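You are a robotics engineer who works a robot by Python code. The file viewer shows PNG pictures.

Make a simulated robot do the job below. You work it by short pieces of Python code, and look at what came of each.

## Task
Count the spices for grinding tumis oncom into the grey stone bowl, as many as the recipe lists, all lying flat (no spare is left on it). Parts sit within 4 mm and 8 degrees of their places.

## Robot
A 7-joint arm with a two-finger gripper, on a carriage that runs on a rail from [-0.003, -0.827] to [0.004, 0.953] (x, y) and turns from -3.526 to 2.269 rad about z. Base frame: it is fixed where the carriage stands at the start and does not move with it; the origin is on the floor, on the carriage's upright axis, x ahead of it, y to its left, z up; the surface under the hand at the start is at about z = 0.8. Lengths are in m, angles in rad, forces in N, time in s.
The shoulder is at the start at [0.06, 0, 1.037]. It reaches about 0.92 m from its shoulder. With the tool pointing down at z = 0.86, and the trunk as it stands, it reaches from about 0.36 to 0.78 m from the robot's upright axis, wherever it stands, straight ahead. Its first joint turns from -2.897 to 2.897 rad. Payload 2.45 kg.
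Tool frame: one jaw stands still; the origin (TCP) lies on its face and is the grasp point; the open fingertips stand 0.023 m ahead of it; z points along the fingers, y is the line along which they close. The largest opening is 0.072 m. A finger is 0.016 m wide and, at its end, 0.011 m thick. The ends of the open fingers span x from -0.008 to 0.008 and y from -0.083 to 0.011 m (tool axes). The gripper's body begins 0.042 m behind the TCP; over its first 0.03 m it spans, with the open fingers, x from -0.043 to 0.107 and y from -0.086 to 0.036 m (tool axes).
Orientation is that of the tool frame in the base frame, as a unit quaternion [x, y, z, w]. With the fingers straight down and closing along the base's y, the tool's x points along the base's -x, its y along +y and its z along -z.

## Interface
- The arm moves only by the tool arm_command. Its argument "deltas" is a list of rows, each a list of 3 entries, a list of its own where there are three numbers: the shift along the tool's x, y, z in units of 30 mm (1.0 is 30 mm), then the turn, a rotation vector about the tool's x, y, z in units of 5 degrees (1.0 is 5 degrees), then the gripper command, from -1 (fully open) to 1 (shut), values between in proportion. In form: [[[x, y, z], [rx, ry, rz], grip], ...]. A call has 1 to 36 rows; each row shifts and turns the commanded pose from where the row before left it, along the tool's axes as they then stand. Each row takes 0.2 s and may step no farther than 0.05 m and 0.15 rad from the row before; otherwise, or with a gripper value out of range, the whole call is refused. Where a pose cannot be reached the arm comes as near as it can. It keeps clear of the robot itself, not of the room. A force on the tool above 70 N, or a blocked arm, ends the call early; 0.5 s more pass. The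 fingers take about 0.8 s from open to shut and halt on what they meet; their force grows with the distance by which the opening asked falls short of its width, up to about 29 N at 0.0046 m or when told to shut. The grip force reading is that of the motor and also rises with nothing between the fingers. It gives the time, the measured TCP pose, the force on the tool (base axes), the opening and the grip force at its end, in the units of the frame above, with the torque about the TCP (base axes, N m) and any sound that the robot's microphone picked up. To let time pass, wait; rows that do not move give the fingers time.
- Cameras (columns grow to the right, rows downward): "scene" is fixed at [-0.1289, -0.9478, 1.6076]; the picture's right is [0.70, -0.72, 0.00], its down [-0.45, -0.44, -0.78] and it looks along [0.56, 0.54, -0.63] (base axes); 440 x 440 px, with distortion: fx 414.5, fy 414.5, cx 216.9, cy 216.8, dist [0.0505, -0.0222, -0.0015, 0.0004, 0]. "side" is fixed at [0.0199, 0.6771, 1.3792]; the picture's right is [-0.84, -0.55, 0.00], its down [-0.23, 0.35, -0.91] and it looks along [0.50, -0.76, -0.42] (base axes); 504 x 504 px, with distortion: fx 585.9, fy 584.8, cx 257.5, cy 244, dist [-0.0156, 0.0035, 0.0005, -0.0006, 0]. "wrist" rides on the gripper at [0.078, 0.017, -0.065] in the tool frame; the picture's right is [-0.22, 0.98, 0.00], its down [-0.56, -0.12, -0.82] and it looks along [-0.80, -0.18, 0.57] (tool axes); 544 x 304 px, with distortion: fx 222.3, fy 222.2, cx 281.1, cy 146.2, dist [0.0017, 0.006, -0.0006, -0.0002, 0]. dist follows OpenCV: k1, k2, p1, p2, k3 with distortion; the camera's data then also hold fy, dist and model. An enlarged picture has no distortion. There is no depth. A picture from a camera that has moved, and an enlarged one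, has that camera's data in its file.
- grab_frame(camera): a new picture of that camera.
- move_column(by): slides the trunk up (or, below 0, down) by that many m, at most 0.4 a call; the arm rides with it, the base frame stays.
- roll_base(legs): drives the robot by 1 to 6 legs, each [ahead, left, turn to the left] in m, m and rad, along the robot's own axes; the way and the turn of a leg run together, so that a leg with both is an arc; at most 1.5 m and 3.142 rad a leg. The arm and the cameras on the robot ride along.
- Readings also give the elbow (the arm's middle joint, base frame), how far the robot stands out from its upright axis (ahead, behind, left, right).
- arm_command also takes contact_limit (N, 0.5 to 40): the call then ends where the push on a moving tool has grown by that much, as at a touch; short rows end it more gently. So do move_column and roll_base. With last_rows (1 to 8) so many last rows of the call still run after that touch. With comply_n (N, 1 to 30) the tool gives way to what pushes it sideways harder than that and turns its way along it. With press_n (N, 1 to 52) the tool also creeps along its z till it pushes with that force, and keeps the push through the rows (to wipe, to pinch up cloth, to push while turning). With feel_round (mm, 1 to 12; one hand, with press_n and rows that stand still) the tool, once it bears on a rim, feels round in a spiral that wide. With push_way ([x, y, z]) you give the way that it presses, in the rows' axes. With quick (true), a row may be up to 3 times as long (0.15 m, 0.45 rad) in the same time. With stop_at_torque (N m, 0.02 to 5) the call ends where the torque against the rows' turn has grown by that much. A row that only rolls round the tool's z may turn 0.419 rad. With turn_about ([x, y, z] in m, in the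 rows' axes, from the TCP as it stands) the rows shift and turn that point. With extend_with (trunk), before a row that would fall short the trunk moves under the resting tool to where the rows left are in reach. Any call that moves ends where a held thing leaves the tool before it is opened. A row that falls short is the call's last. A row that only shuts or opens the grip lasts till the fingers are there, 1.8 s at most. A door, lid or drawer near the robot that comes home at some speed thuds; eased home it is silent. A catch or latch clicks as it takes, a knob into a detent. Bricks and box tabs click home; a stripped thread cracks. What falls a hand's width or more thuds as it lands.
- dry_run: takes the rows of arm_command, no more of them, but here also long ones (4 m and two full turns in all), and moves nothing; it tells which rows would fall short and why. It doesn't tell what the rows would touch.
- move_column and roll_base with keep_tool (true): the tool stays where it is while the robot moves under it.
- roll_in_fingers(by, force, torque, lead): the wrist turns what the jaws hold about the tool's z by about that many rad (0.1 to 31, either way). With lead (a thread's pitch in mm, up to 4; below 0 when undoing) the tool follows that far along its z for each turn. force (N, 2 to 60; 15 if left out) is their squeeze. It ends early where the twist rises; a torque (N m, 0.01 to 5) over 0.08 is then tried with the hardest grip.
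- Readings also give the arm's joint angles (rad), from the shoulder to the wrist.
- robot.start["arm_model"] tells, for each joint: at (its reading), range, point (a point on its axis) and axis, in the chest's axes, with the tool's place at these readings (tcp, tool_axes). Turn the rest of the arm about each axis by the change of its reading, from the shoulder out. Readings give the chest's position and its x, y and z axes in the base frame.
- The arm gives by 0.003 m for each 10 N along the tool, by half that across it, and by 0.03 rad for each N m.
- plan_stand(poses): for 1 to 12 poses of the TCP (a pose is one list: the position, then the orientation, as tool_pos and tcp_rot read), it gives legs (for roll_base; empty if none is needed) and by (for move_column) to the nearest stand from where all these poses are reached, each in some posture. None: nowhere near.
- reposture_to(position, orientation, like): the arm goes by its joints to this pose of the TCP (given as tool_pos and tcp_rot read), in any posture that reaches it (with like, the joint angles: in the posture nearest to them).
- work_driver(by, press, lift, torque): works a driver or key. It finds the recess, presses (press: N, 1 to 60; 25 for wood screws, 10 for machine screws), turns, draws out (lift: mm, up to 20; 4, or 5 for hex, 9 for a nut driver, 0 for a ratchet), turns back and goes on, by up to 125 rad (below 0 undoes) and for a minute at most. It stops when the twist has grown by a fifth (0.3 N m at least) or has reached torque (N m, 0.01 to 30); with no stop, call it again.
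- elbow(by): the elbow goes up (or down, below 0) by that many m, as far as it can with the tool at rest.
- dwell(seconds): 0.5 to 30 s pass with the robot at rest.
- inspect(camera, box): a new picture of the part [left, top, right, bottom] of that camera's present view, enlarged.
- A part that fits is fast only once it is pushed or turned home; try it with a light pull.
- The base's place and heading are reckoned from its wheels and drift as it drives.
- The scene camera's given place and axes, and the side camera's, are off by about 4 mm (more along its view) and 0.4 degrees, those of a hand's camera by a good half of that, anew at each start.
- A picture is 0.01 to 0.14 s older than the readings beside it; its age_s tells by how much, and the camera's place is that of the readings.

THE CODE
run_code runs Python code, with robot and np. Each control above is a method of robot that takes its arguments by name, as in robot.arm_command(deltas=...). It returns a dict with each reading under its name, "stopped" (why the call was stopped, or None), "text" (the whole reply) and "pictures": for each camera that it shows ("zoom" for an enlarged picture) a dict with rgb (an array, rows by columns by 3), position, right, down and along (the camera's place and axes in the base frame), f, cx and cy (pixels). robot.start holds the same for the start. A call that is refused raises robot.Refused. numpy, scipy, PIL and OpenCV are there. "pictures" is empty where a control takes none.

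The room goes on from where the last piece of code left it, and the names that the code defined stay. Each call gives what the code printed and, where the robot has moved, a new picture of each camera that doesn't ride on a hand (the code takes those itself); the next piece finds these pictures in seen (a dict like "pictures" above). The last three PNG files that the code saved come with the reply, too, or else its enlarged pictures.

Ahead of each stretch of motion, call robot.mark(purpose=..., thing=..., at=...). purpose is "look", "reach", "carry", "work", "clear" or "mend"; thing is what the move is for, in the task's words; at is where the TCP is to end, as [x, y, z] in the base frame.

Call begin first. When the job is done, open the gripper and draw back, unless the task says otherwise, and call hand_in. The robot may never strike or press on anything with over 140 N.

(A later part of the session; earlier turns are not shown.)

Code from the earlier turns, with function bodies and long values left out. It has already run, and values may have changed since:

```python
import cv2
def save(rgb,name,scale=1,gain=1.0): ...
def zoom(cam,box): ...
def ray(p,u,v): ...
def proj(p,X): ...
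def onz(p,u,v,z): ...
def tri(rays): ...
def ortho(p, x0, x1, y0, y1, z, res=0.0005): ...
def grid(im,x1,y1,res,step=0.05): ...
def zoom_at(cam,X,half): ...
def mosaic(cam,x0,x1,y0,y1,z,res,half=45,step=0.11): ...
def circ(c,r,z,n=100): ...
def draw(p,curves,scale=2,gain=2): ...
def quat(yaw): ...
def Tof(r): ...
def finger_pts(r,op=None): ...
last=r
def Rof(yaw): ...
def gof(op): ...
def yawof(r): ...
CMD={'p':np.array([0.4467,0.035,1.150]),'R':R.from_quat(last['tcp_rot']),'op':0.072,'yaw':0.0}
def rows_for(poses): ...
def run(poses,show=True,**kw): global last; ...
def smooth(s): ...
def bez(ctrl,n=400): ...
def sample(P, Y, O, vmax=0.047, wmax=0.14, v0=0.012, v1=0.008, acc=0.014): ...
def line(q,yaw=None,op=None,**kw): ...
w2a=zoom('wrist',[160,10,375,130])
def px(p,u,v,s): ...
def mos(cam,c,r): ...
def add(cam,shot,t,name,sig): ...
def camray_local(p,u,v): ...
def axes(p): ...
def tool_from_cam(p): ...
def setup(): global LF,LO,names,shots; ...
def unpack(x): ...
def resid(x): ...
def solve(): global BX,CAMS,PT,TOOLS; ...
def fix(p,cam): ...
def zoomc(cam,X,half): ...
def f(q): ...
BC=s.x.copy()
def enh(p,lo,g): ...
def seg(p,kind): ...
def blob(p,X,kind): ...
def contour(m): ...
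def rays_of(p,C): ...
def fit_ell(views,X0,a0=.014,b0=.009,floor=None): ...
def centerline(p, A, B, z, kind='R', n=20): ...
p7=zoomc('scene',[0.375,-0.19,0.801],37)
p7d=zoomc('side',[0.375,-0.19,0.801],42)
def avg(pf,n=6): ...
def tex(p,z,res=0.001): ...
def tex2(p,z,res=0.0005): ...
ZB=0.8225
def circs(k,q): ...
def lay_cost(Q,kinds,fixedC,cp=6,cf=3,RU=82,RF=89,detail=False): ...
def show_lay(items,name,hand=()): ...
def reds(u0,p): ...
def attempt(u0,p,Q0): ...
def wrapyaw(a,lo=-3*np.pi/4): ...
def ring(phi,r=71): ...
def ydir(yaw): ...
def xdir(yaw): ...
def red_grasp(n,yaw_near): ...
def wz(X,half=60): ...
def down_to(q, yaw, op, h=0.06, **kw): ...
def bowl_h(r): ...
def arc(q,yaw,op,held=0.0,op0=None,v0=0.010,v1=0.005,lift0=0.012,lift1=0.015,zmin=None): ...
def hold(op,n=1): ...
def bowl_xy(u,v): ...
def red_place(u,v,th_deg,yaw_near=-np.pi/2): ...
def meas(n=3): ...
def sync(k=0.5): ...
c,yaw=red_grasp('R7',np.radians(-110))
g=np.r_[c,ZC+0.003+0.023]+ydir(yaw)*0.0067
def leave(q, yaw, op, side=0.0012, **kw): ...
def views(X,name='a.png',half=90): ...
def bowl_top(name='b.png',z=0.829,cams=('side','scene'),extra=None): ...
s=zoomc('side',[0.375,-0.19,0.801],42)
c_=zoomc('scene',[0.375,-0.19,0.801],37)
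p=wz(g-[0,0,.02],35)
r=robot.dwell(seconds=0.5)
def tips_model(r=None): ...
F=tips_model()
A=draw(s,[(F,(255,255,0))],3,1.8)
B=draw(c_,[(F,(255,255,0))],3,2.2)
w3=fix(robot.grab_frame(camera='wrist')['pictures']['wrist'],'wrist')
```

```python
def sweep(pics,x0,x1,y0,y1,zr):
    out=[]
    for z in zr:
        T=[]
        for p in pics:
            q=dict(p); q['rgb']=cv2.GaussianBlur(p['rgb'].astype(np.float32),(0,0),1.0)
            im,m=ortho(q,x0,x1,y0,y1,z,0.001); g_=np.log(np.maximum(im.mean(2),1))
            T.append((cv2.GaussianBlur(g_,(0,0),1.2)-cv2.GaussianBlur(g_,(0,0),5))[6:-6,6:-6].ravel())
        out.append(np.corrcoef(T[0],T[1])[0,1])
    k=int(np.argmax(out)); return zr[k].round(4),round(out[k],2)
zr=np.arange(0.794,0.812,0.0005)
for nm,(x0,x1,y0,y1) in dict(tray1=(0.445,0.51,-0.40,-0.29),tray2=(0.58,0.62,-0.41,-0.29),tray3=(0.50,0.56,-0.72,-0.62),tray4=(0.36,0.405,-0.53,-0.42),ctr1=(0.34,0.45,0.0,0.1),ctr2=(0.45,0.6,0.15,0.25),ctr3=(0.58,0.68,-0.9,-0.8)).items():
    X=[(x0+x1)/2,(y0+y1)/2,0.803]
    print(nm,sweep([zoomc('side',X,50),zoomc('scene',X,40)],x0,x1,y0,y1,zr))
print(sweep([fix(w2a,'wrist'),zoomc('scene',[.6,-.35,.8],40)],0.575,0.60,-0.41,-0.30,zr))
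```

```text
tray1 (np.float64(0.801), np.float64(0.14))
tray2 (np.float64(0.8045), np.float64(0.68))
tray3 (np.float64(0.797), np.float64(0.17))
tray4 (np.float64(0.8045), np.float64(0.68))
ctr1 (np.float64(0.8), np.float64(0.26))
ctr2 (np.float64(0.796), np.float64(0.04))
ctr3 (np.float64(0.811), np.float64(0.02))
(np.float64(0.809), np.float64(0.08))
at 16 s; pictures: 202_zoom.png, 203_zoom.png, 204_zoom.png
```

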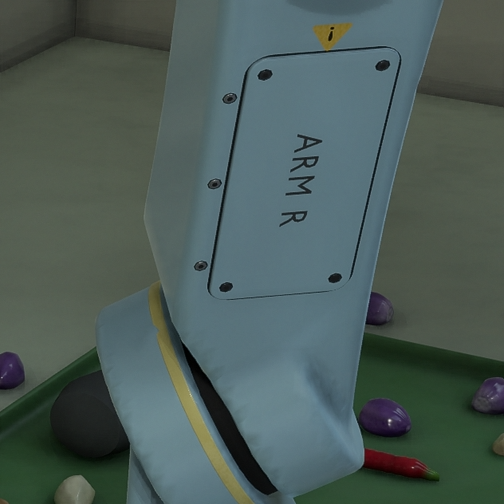

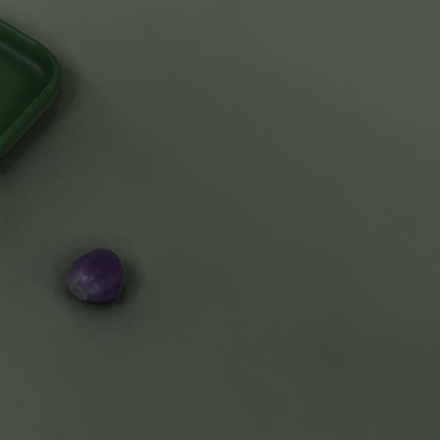

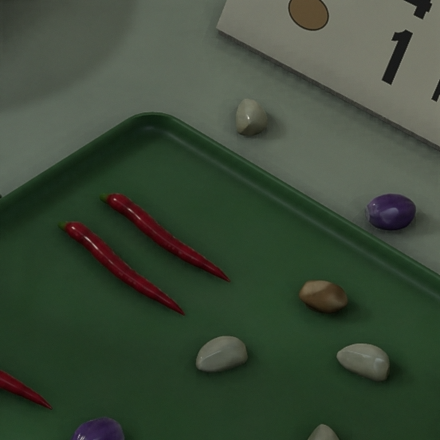

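```python
ZT=0.805; ZC=0.800; TIP=0.0013
CMD['p'][2]=0.8228
robot.mark(purpose='reach',thing='curly red chilli',at=list(map(float,CMD['p']+[0,0,.0015])))
r=run([(CMD['p']+[0,0,0.0015],CMD['yaw'],CMD['op'])]+[(CMD['p']+[0,0,0.0015],CMD['yaw'],0.0068)]*2); sync(0.3)
def red_place(u,v,th_deg,z,yaw_near=-np.pi/2):
    th=np.radians(th_deg); e=np.array([np.cos(th),np.sin(th)]); nn=np.array([-e[1],e[0]])
    c=bowl_xy(u,v)-e*0.00475-nn*0.0018; yaw=(th+np.radians(-6)-yaw_near+np.pi/2)%np.pi-np.pi/2+yaw_near
    return np.r_[c,z+0.023]+ydir(yaw)*0.0045,yaw
assert 0.0072<r['opening']<0.0095 and r['grip_force']>6
q,yaw=red_place(21.5,0,90,ZB+0.0100)
robot.mark(purpose='carry',thing='curly red chilli',at=list(map(float,q)))
r=run(arc(q,yaw,CMD['op'],held=0.055)); print(sync())
_=views(q-[0,0,.02])
```

```text
t 17.4 pos [0.37, -0.1915, 0.8251] err mm [-2.5 -0.   0.8] rot [-0.001 -0.003 -0.002] F [0.5, 0.3, -0.2] op 0.0075 gf 18.5 stop None []
t 20.1 pos [0.6218, -0.0268, 0.8557] err mm [ 0.2 -0.7  0.2] rot [ 0.001 -0.001 -0.003] F [-0.6, 0.4, 0.5] op 0.0075 gf 18.5 stop None []
(array([ 0.00086585, -0.00032249, -0.00027817]), array([ 0.00061059, -0.00149726, -0.00267408]))
at 20 s; pictures: scene, side, a.png
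```

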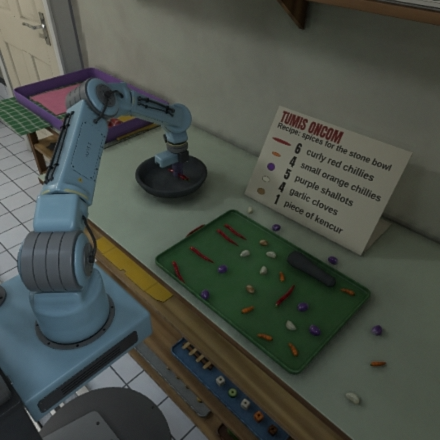

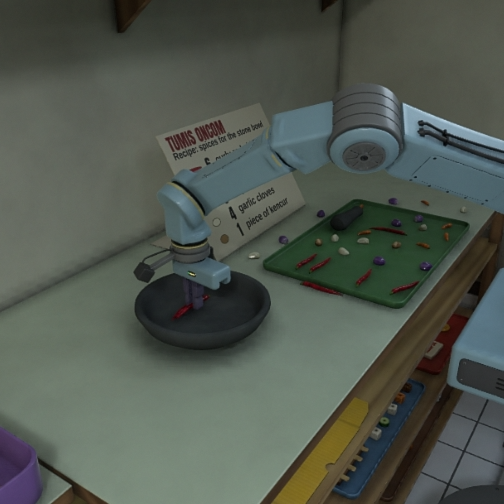

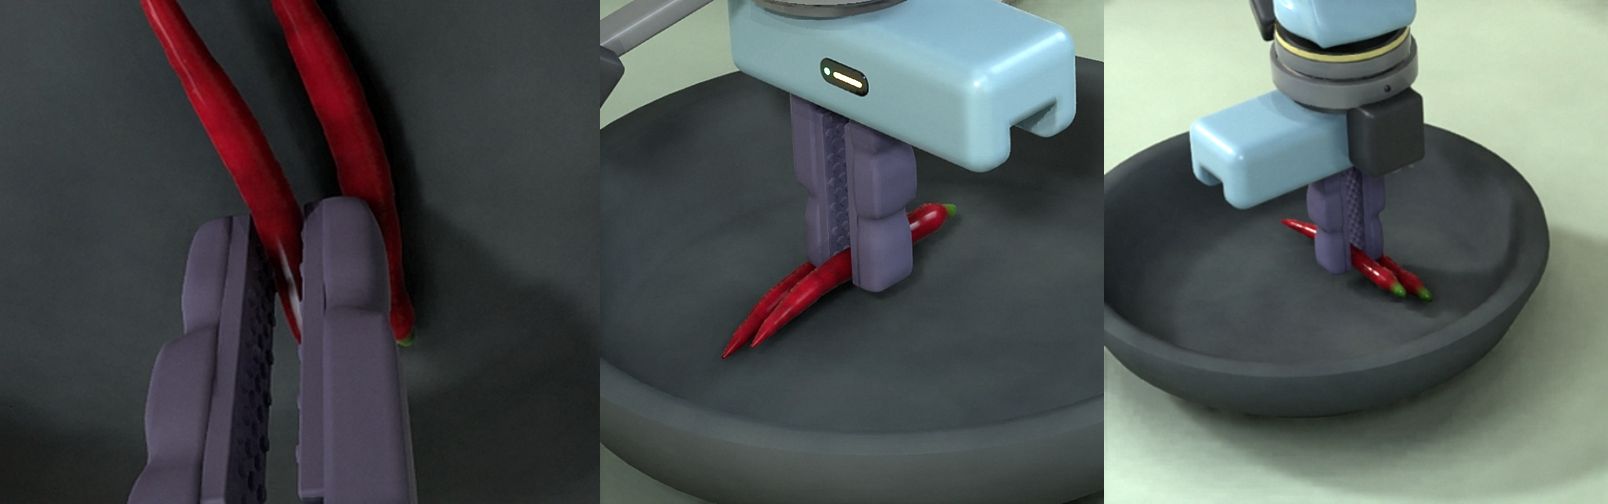

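```python
robot.mark(purpose='clear',thing='curly red chilli',at=list(map(float,CMD['p'])))
r=run(hold(0.021))
_=views(q-[0,0,.025],'c.png')
c,yaw=red_grasp('R2',-np.pi/2); g=np.r_[c,ZT+TIP+0.023]+ydir(yaw)*0.007; print(g,np.degrees(yaw))
robot.mark(purpose='reach',thing='curly red chilli',at=list(map(float,g)))
r=run(arc(g,yaw,0.021,v1=0.004)); print(sync())
_=views(g-[0,0,.02]); _=bowl_top(z=0.827)
```

```text
t 20.7 pos [0.6218, -0.0268, 0.8557] err mm [-0.2 -0.5  0.3] rot [-0.001  0.001  0.004] F [0.4, 0.3, 0.4] op 0.0205 gf 0.0 stop None []
[ 0.53152365 -0.33717765  0.8293    ] -98.05015732333763
t 23.9 pos [0.5331, -0.3357, 0.8293] err mm [1.6 1.5 0. ] rot [-0.003  0.     0.006] F [-0.4, 0.0, -0.9] op 0.0205 gf 0.1 stop None []
(array([0.00138731, 0.00144031, 0.00034079]), array([-0.00118477, -0.00104835,  0.0068358 ]))
at 24 s; pictures: scene, side, c.png, a.png, b.png
```

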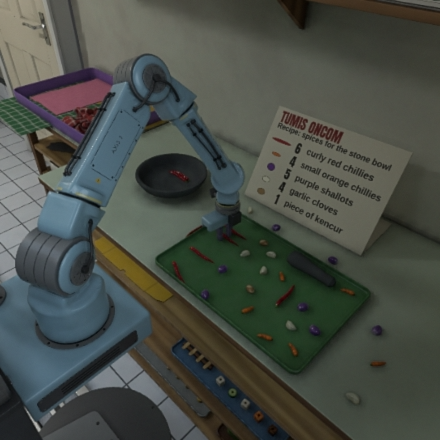

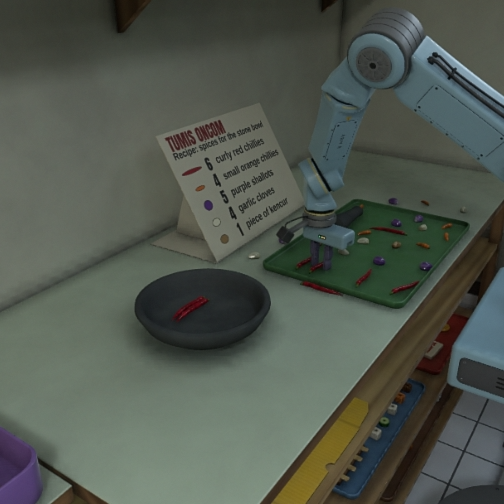

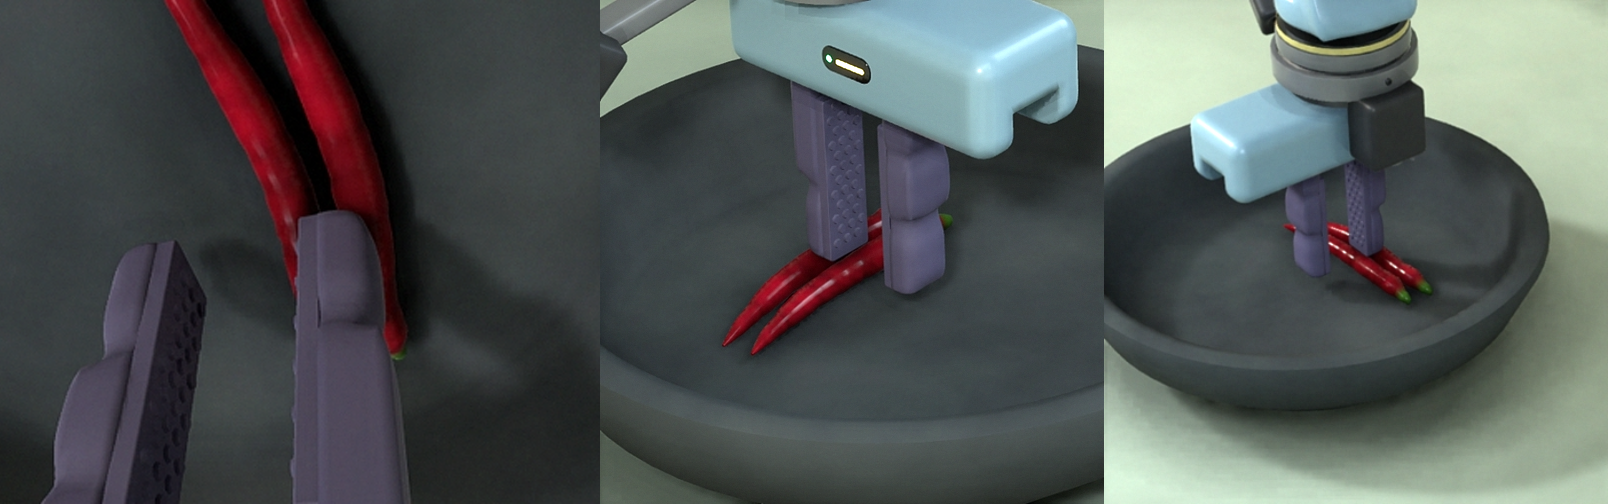

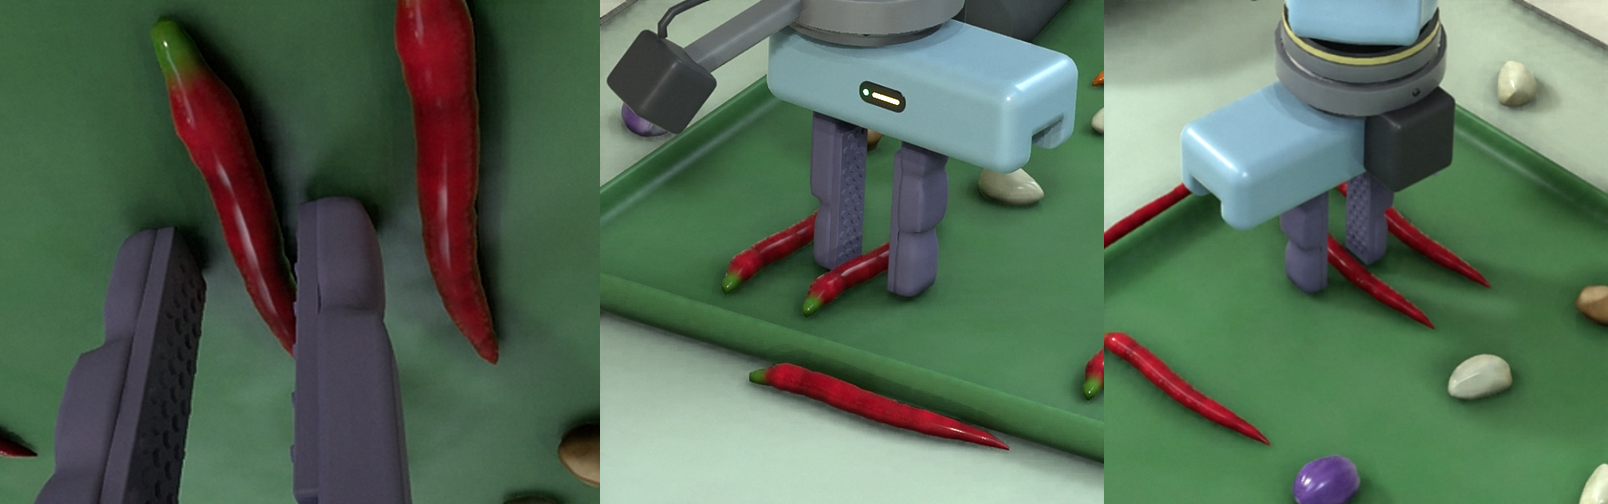

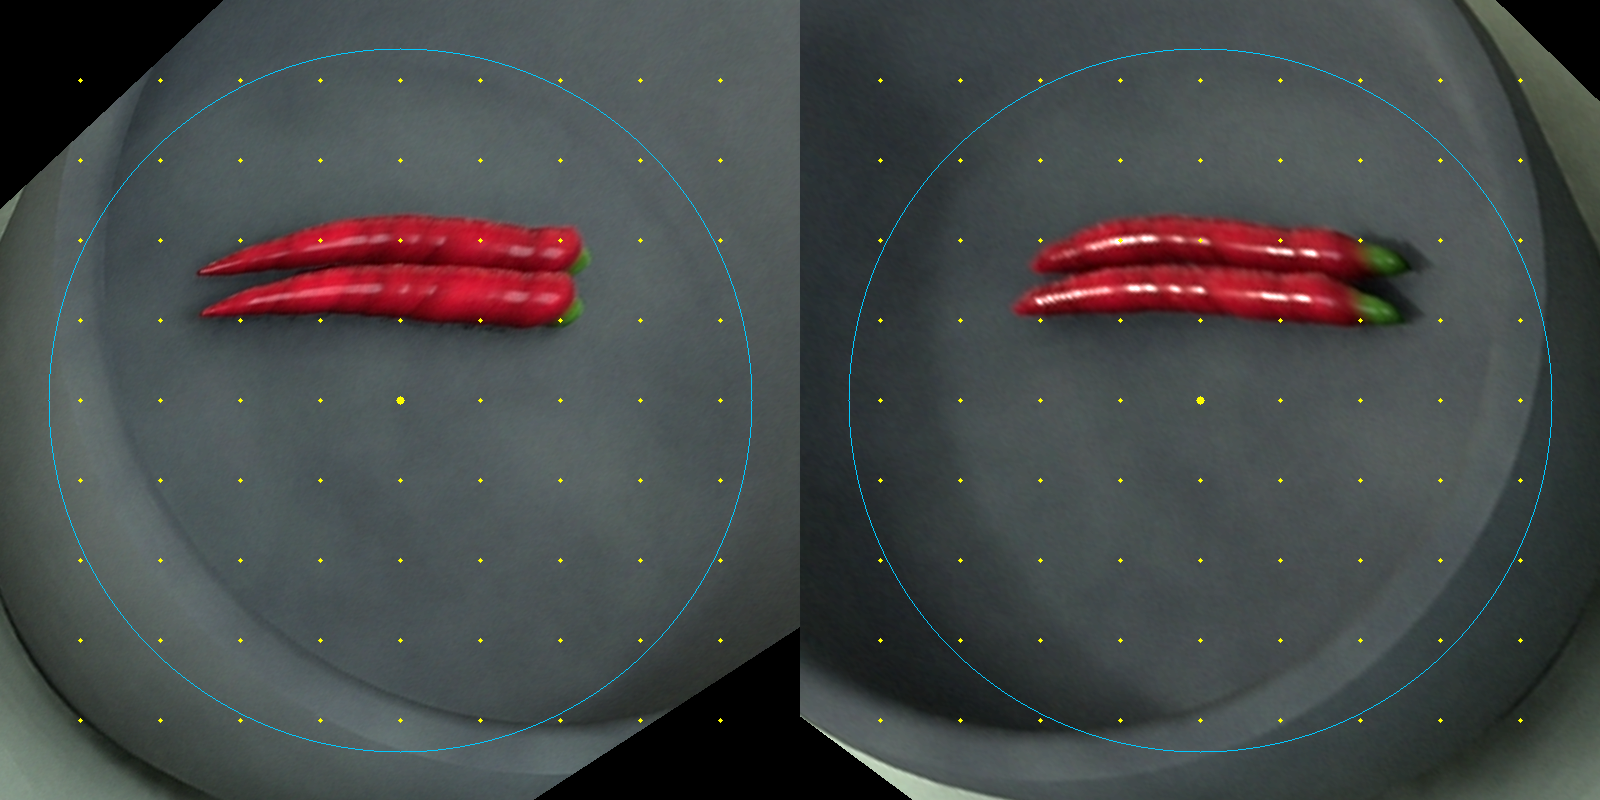

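```python
def grip(op,shift=0.0,dz=0.0,lo=None,hi=None):
    p=CMD['p']+ydir(CMD['yaw'])*shift+[0,0,dz]
    if abs(shift)+abs(dz)>0.0005: r=run([(p,CMD['yaw'],op),(p,CMD['yaw'],op)])
    else: r=run(hold(op))
    assert r['stopped'] is None
    assert (lo or op+0.0003)<r['opening']<(hi or op+0.004) and r['grip_force']>6, (r['opening'],r['grip_force'])
    return r
robot.mark(purpose='reach',thing='curly red chilli',at=list(map(float,g)))
grip(0.0068,-0.0012); sync()
q,yaw=red_place(9,0,-90,ZB+0.003)
robot.mark(purpose='carry',thing='curly red chilli',at=list(map(float,q)))
r=run(arc(q,yaw,CMD['op'],held=0.055,v1=0.004)); print(sync())
_=views(q-[0,0,.02])
```

```text
t 24.7 pos [0.5314, -0.3358, 0.8288] err mm [ 0.4  0.5 -0.7] rot [-0.001  0.002 -0.002] F [-0.2, 0.1, 0.4] op 0.0082 gf 15.8 stop None []
t 27.4 pos [0.6057, -0.0147, 0.8478] err mm [ 0.2  1.9 -0.7] rot [-0.002 -0.004  0.001] F [0.3, -0.1, 0.2] op 0.0082 gf 11.7 stop None []
(array([ 0.00011312,  0.00166979, -0.00021771]), array([-0.00116163, -0.00420471, -0.00020539]))
at 27 s; pictures: scene, side, a.png
```

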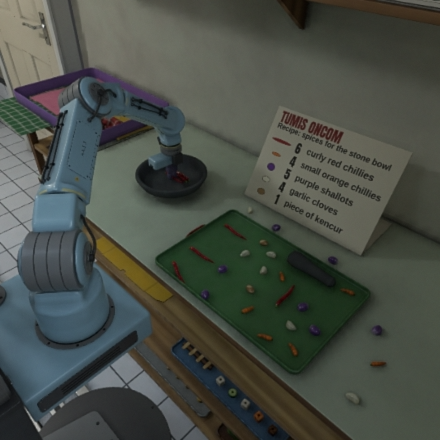

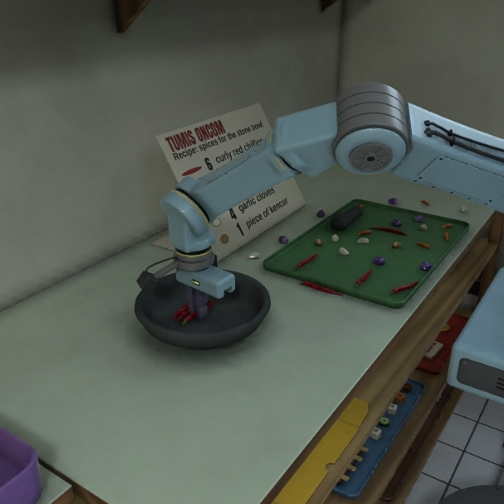

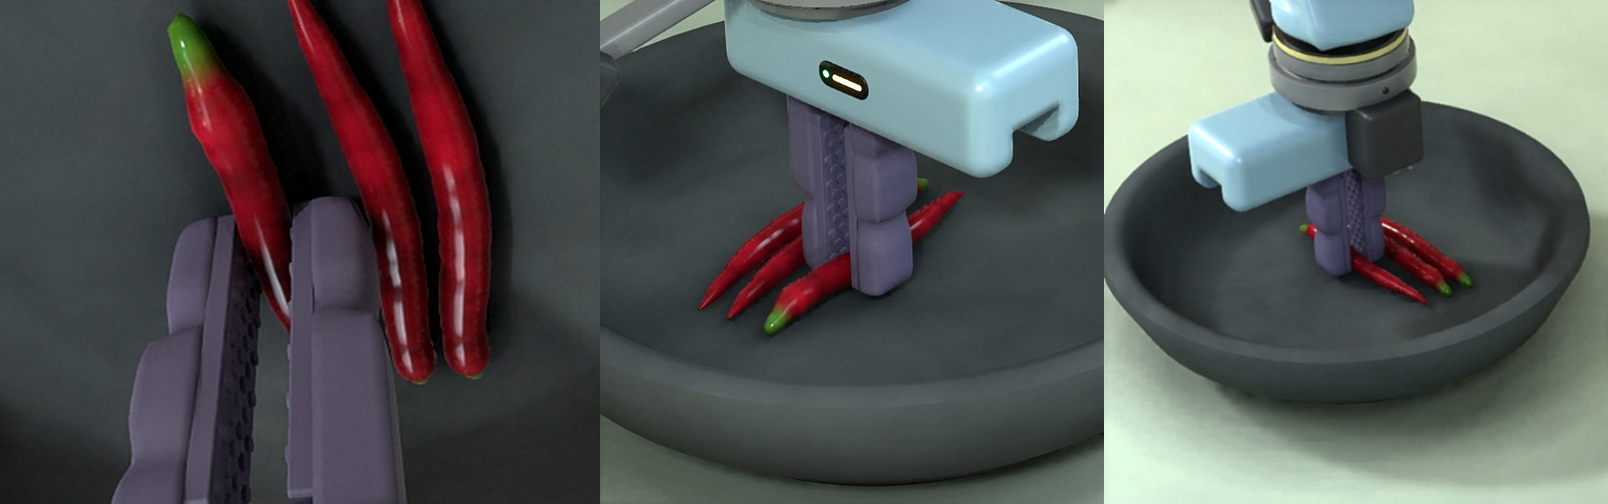

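```python
robot.mark(purpose='clear',thing='curly red chilli',at=list(map(float,CMD['p'])))
r=run(hold(0.021))
c,yaw=red_grasp('R1',-np.pi/2); g=np.r_[c,ZT+TIP+0.023]+ydir(yaw)*0.0068; print(g,np.degrees(yaw))
robot.mark(purpose='reach',thing='curly red chilli',at=list(map(float,g)))
r=run(leave(g,yaw,0.021,side=0.0005,v1=0.004)); print(sync())
_=views(g-[0,0,.02]); _=bowl_top(z=0.827)
```

```text
t 28.1 pos [0.6066, -0.0153, 0.8486] err mm [1.  0.5 0.2] rot [ 0.003  0.003 -0.   ] F [-0.2, 0.0, -0.3] op 0.0213 gf 0.1 stop None []
[ 0.56501047 -0.33667524  0.8293    ] -96.24036472403363
t 31.0 pos [0.5642, -0.3373, 0.8297] err mm [-0.8 -0.6  0.4] rot [0.003 0.003 0.004] F [0.1, -0.5, -0.7] op 0.0213 gf 0.1 stop None []
(array([-0.00034896, -0.00102911, -0.00003229]), array([0.00317942, 0.00307715, 0.00487309]))
at 31 s; pictures: scene, side, a.png, b.png
```

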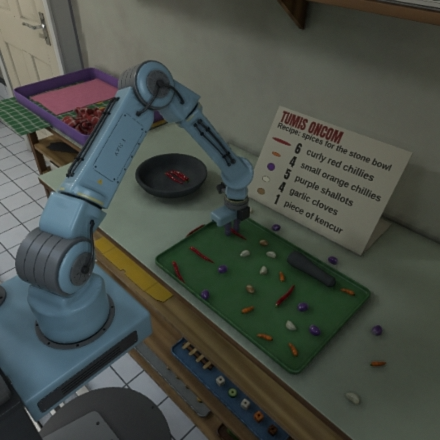

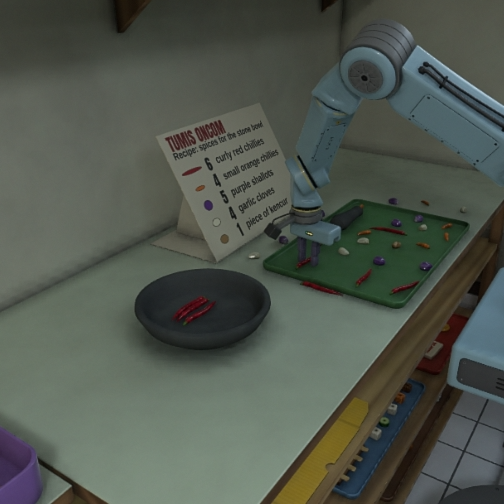

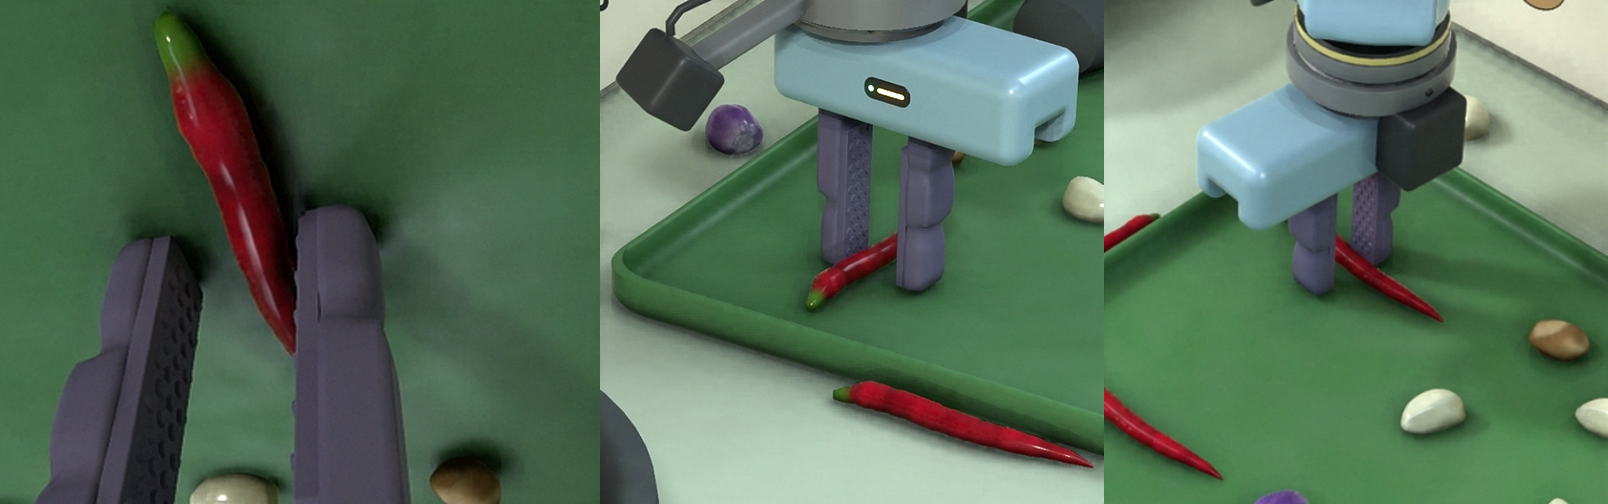

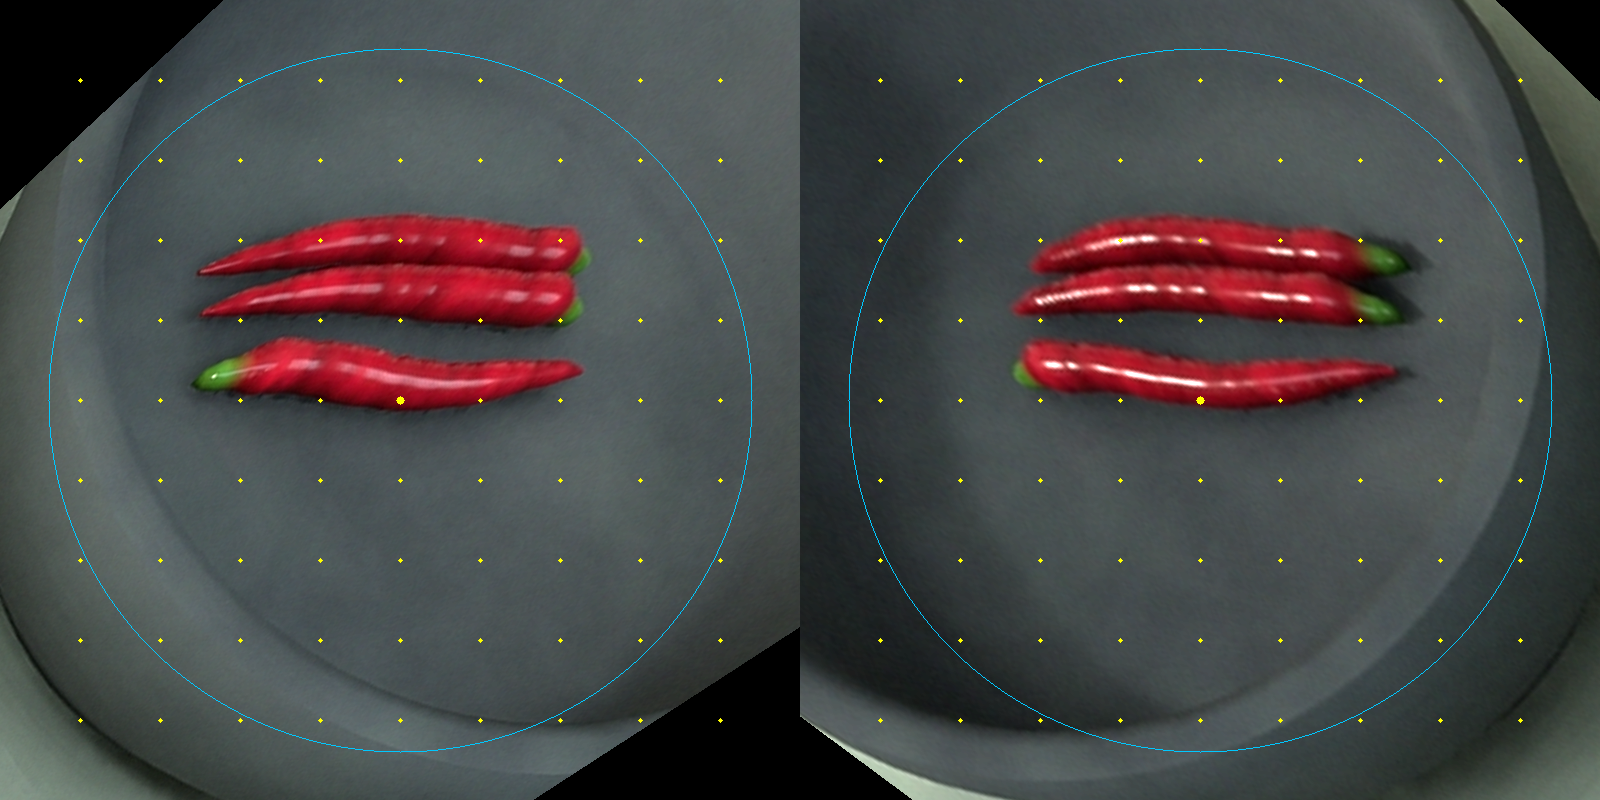

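```python
def red_cycle(u,nxt,yaw_near=-np.pi/2,shift=0.0,z=ZB+0.0100,th=-90):
    global g,q
    robot.mark(purpose='reach',thing='curly red chilli',at=list(map(float,CMD['p'])))
    grip(0.0068,shift); sync(0.3)
    q,yaw=red_place(u,0,th,z)
    robot.mark(purpose='carry',thing='curly red chilli',at=list(map(float,q)))
    r=run(arc(q,yaw,CMD['op'],held=0.055,v1=0.004)); sync()
    assert r['stopped'] is None and r['grip_force']>5 and abs(r['contact_force'][2])<3
    _=views(q-[0,0,.02],'c.png')
    robot.mark(purpose='clear',thing='curly red chilli',at=list(map(float,CMD['p'])))
    r=run(hold(0.021))
    if nxt:
        c,yaw=red_grasp(nxt,yaw_near); g=np.r_[c,ZT+TIP+0.023]+ydir(yaw)*0.0068; print(g,np.degrees(yaw))
        robot.mark(purpose='reach',thing='curly red chilli',at=list(map(float,g)))
        r=run(arc(g,yaw,0.021,v1=0.004)); print(sync())
        _=views(g-[0,0,.02]); _=bowl_top(z=0.827)
red_cycle(-5,'R4')
```

```text
t 31.8 pos [0.564, -0.3369, 0.8298] err mm [-0.8  0.3  0.5] rot [-0.    -0.003 -0.001] F [-0.2, -0.2, -0.5] op 0.008 gf 14.9 stop None []
t 34.5 pos [0.5914, -0.0155, 0.8571] err mm [-0.1  1.1  1.6] rot [-0.003  0.003 -0.   ] F [-0.2, -0.6, -0.4] op 0.008 gf 14.8 stop None []
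t 35.1 pos [0.5931, -0.0161, 0.8565] err mm [1.7 0.2 0.2] rot [-0.003  0.003 -0.   ] F [-0.2, 0.1, 0.2] op 0.0216 gf 0.1 stop None []
[ 0.42916837 -0.33582098  0.8293    ] -90.67065766579252
t 38.0 pos [0.4286, -0.3358, 0.8313] err mm [-0.6  0.   2. ] rot [-0.006  0.    -0.002] F [-0.3, 0.2, 0.1] op 0.0216 gf 0.2 stop None []
(array([-0.00017489,  0.00062987,  0.00058791]), array([-0.00640281,  0.00180574, -0.00277386]))
at 38 s; pictures: scene, side, c.png, a.png, b.png
```

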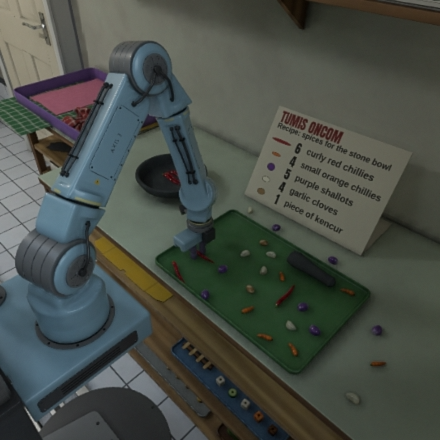

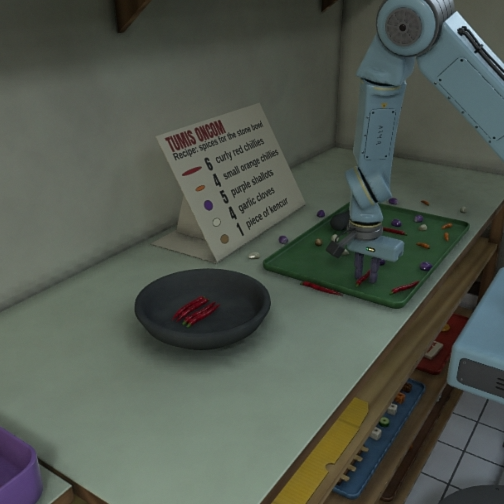

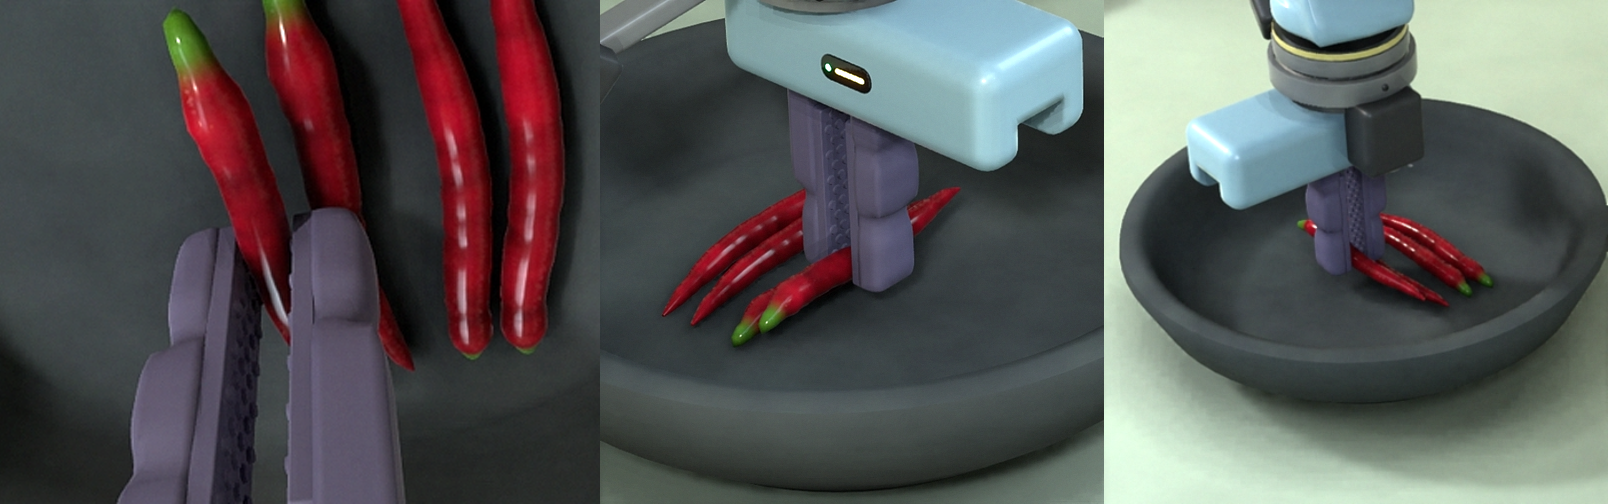

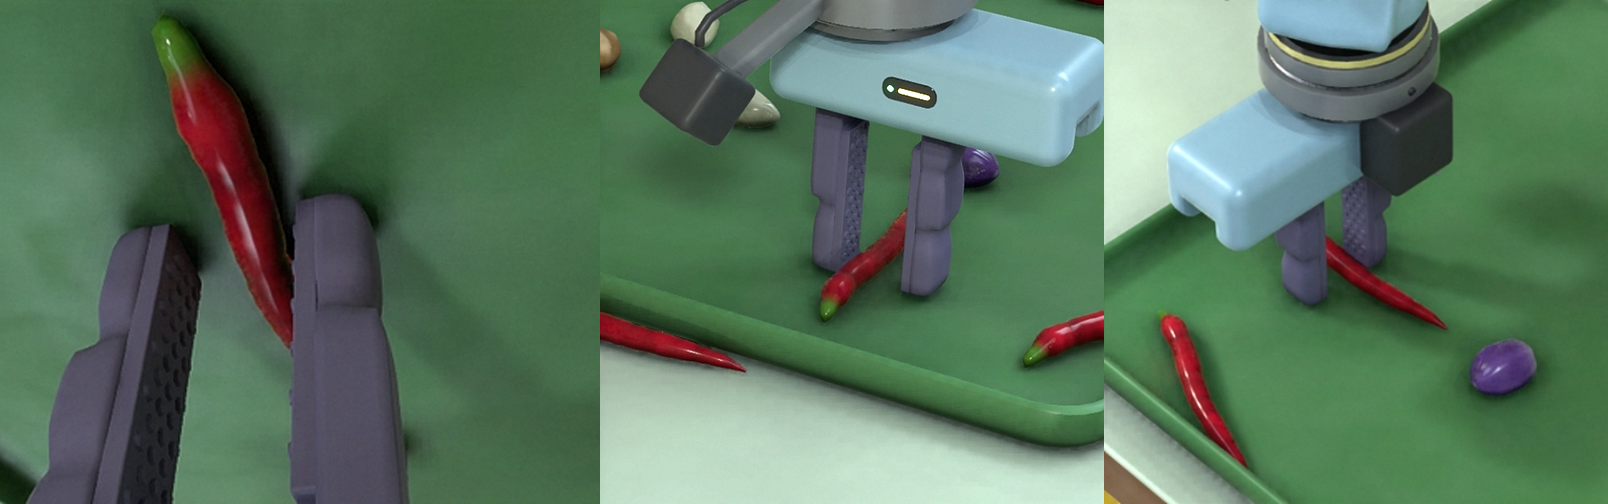

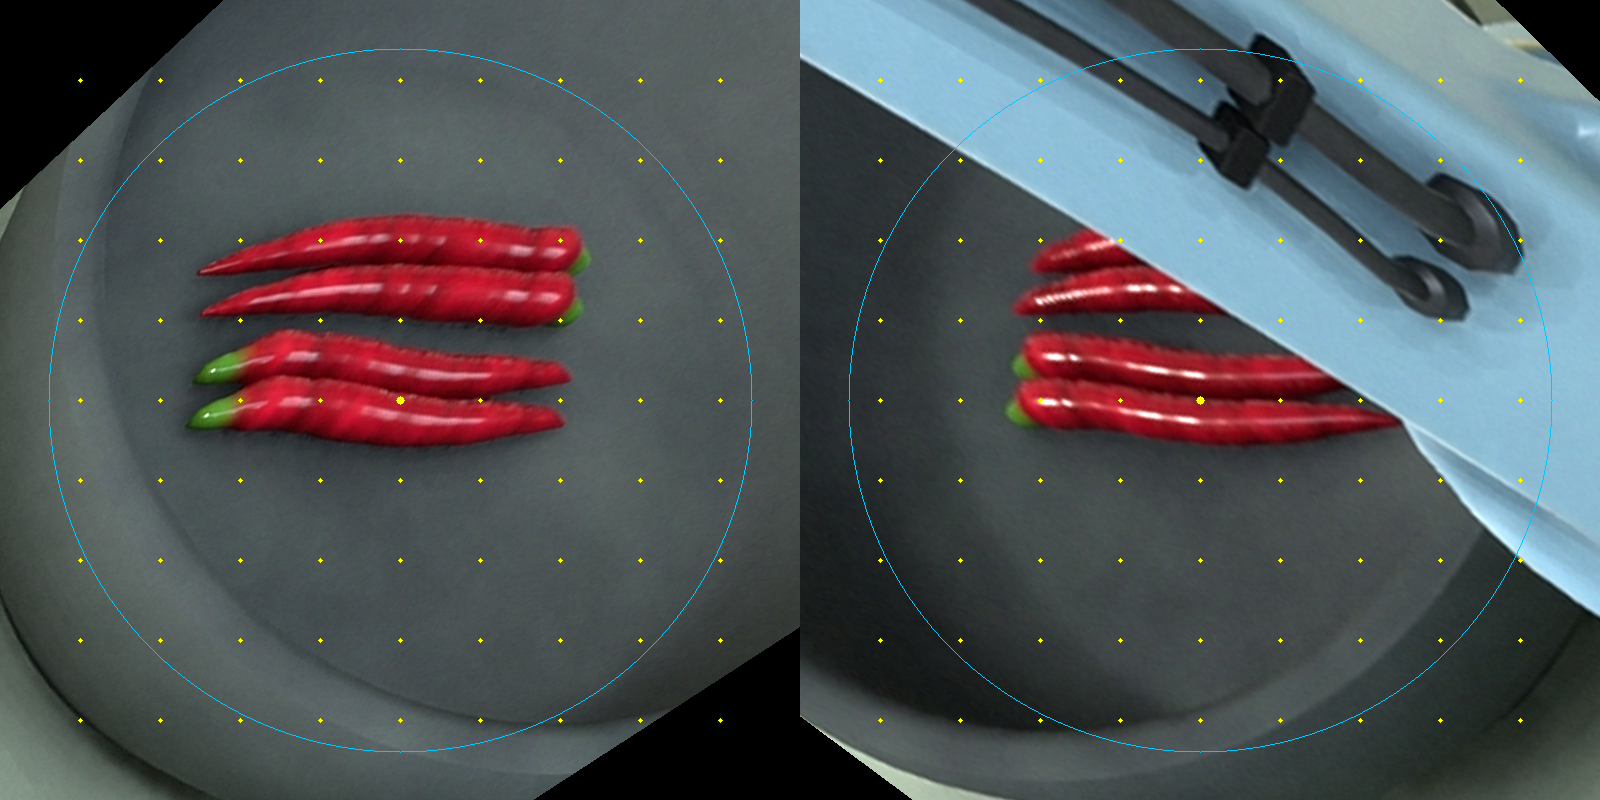

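```python
red_cycle(-20,'R6',yaw_near=0.0)
```

```text
t 38.8 pos [0.4292, -0.3368, 0.8291] err mm [ 0.1 -1.3 -0.5] rot [ 0.001  0.001 -0.005] F [-0.6, 0.3, -0.3] op 0.0079 gf 15.8 stop None []
t 41.6 pos [0.5764, -0.0154, 0.8543] err mm [-0.1  1.2 -1.2] rot [-0.003  0.003 -0.003] F [0.4, -0.2, 0.2] op 0.0079 gf 16.7 stop None []
t 42.2 pos [0.5763, -0.0153, 0.8547] err mm [-0.4  0.8 -0.2] rot [ 0.     0.003 -0.   ] F [-0.3, -0.6, -0.2] op 0.0211 gf 0.1 stop None []
[ 0.46832005 -0.5885425   0.8293    ] 1.550021529855461
t 46.1 pos [0.4684, -0.5896, 0.8287] err mm [ 0.1 -1.1 -0.6] rot [0.004 0.002 0.005] F [-1.0, -0.3, 1.1] op 0.0211 gf 0.6 stop None []
(array([ 0.00092084, -0.0010005 , -0.00060895]), array([0.00418702, 0.00115886, 0.00610395]))
at 46 s; pictures: scene, side, c.png, a.png, b.png
```

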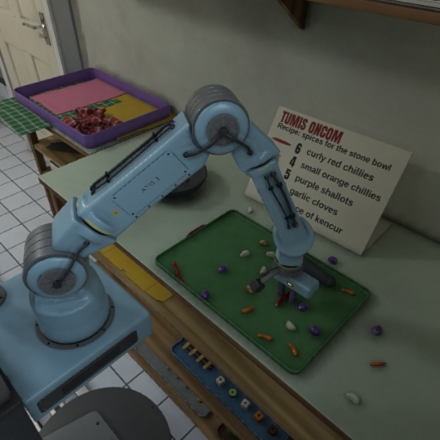

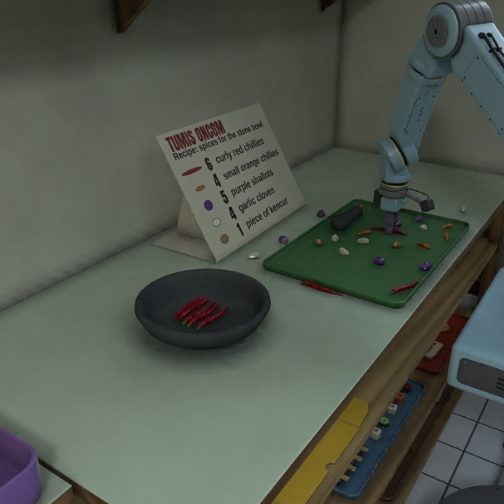

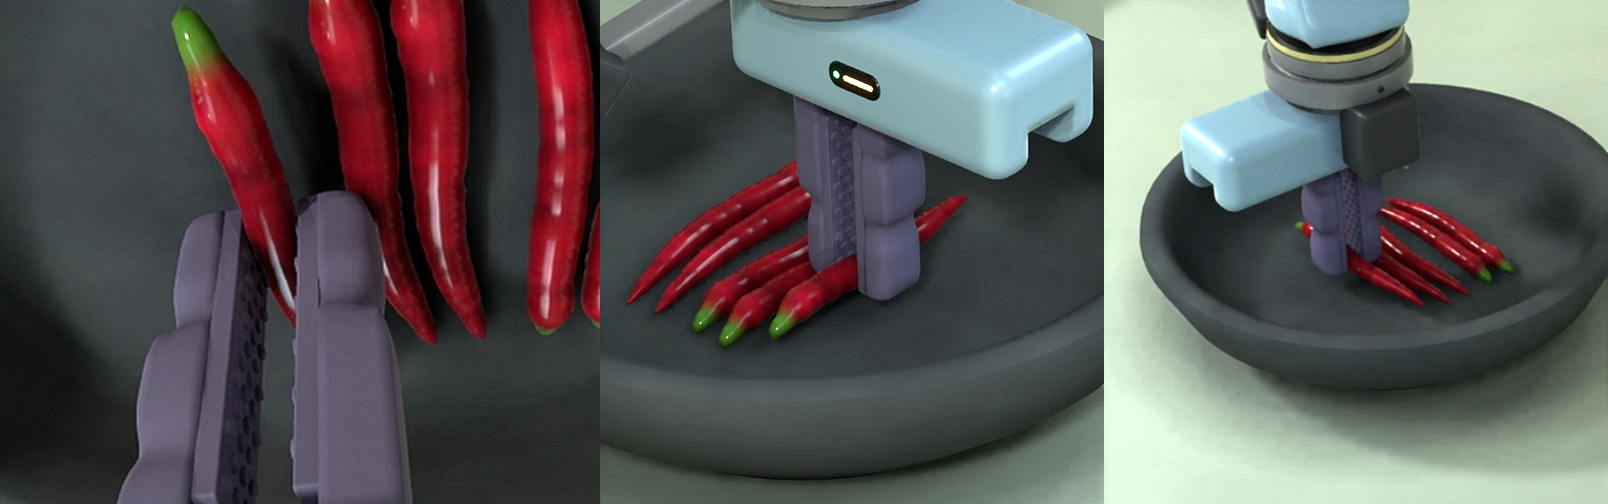

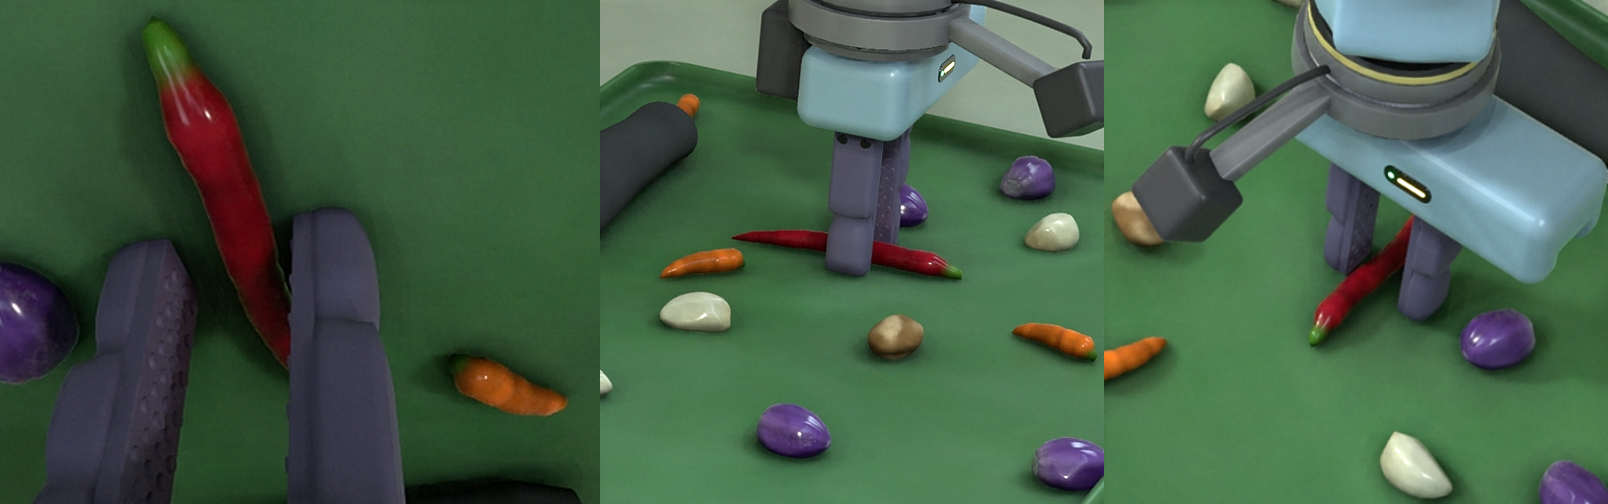

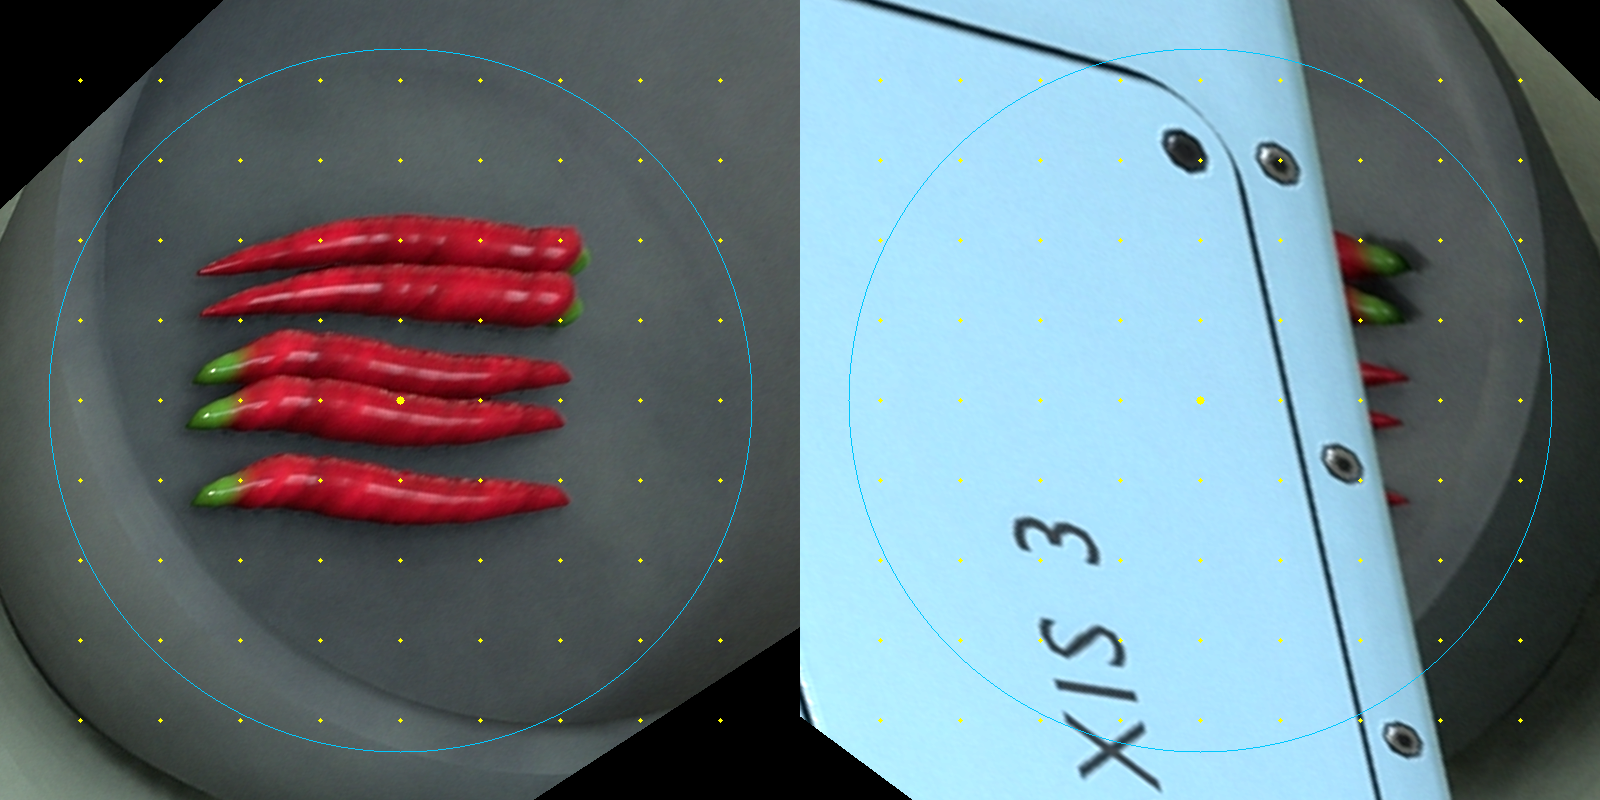

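```python
red_cycle(-35,None)
_=bowl_top(z=0.827)
w=fix(robot.grab_frame(camera='wrist')['pictures']['wrist'],'wrist'); save(w['rgb'],'a.png',2,1.9)
```

```text
t 46.9 pos [0.4685, -0.5896, 0.8288] err mm [-0.3 -0.6 -0.2] rot [-0.     0.002 -0.001] F [-0.4, 0.3, -0.4] op 0.0079 gf 15.4 stop None []
t 50.8 pos [0.5623, -0.0163, 0.8543] err mm [ 0.8  0.3 -1.2] rot [-0.003 -0.006 -0.003] F [-0.3, -1.2, 0.6] op 0.0079 gf 15.7 stop None []
t 51.5 pos [0.5623, -0.0164, 0.8544] err mm [ 0.2  0.1 -0.6] rot [ 0.006 -0.    -0.006] F [1.0, -0.7, 0.6] op 0.0215 gf 0.1 stop None []
at 52 s; pictures: scene, side, c.png, b.png, a.png
```

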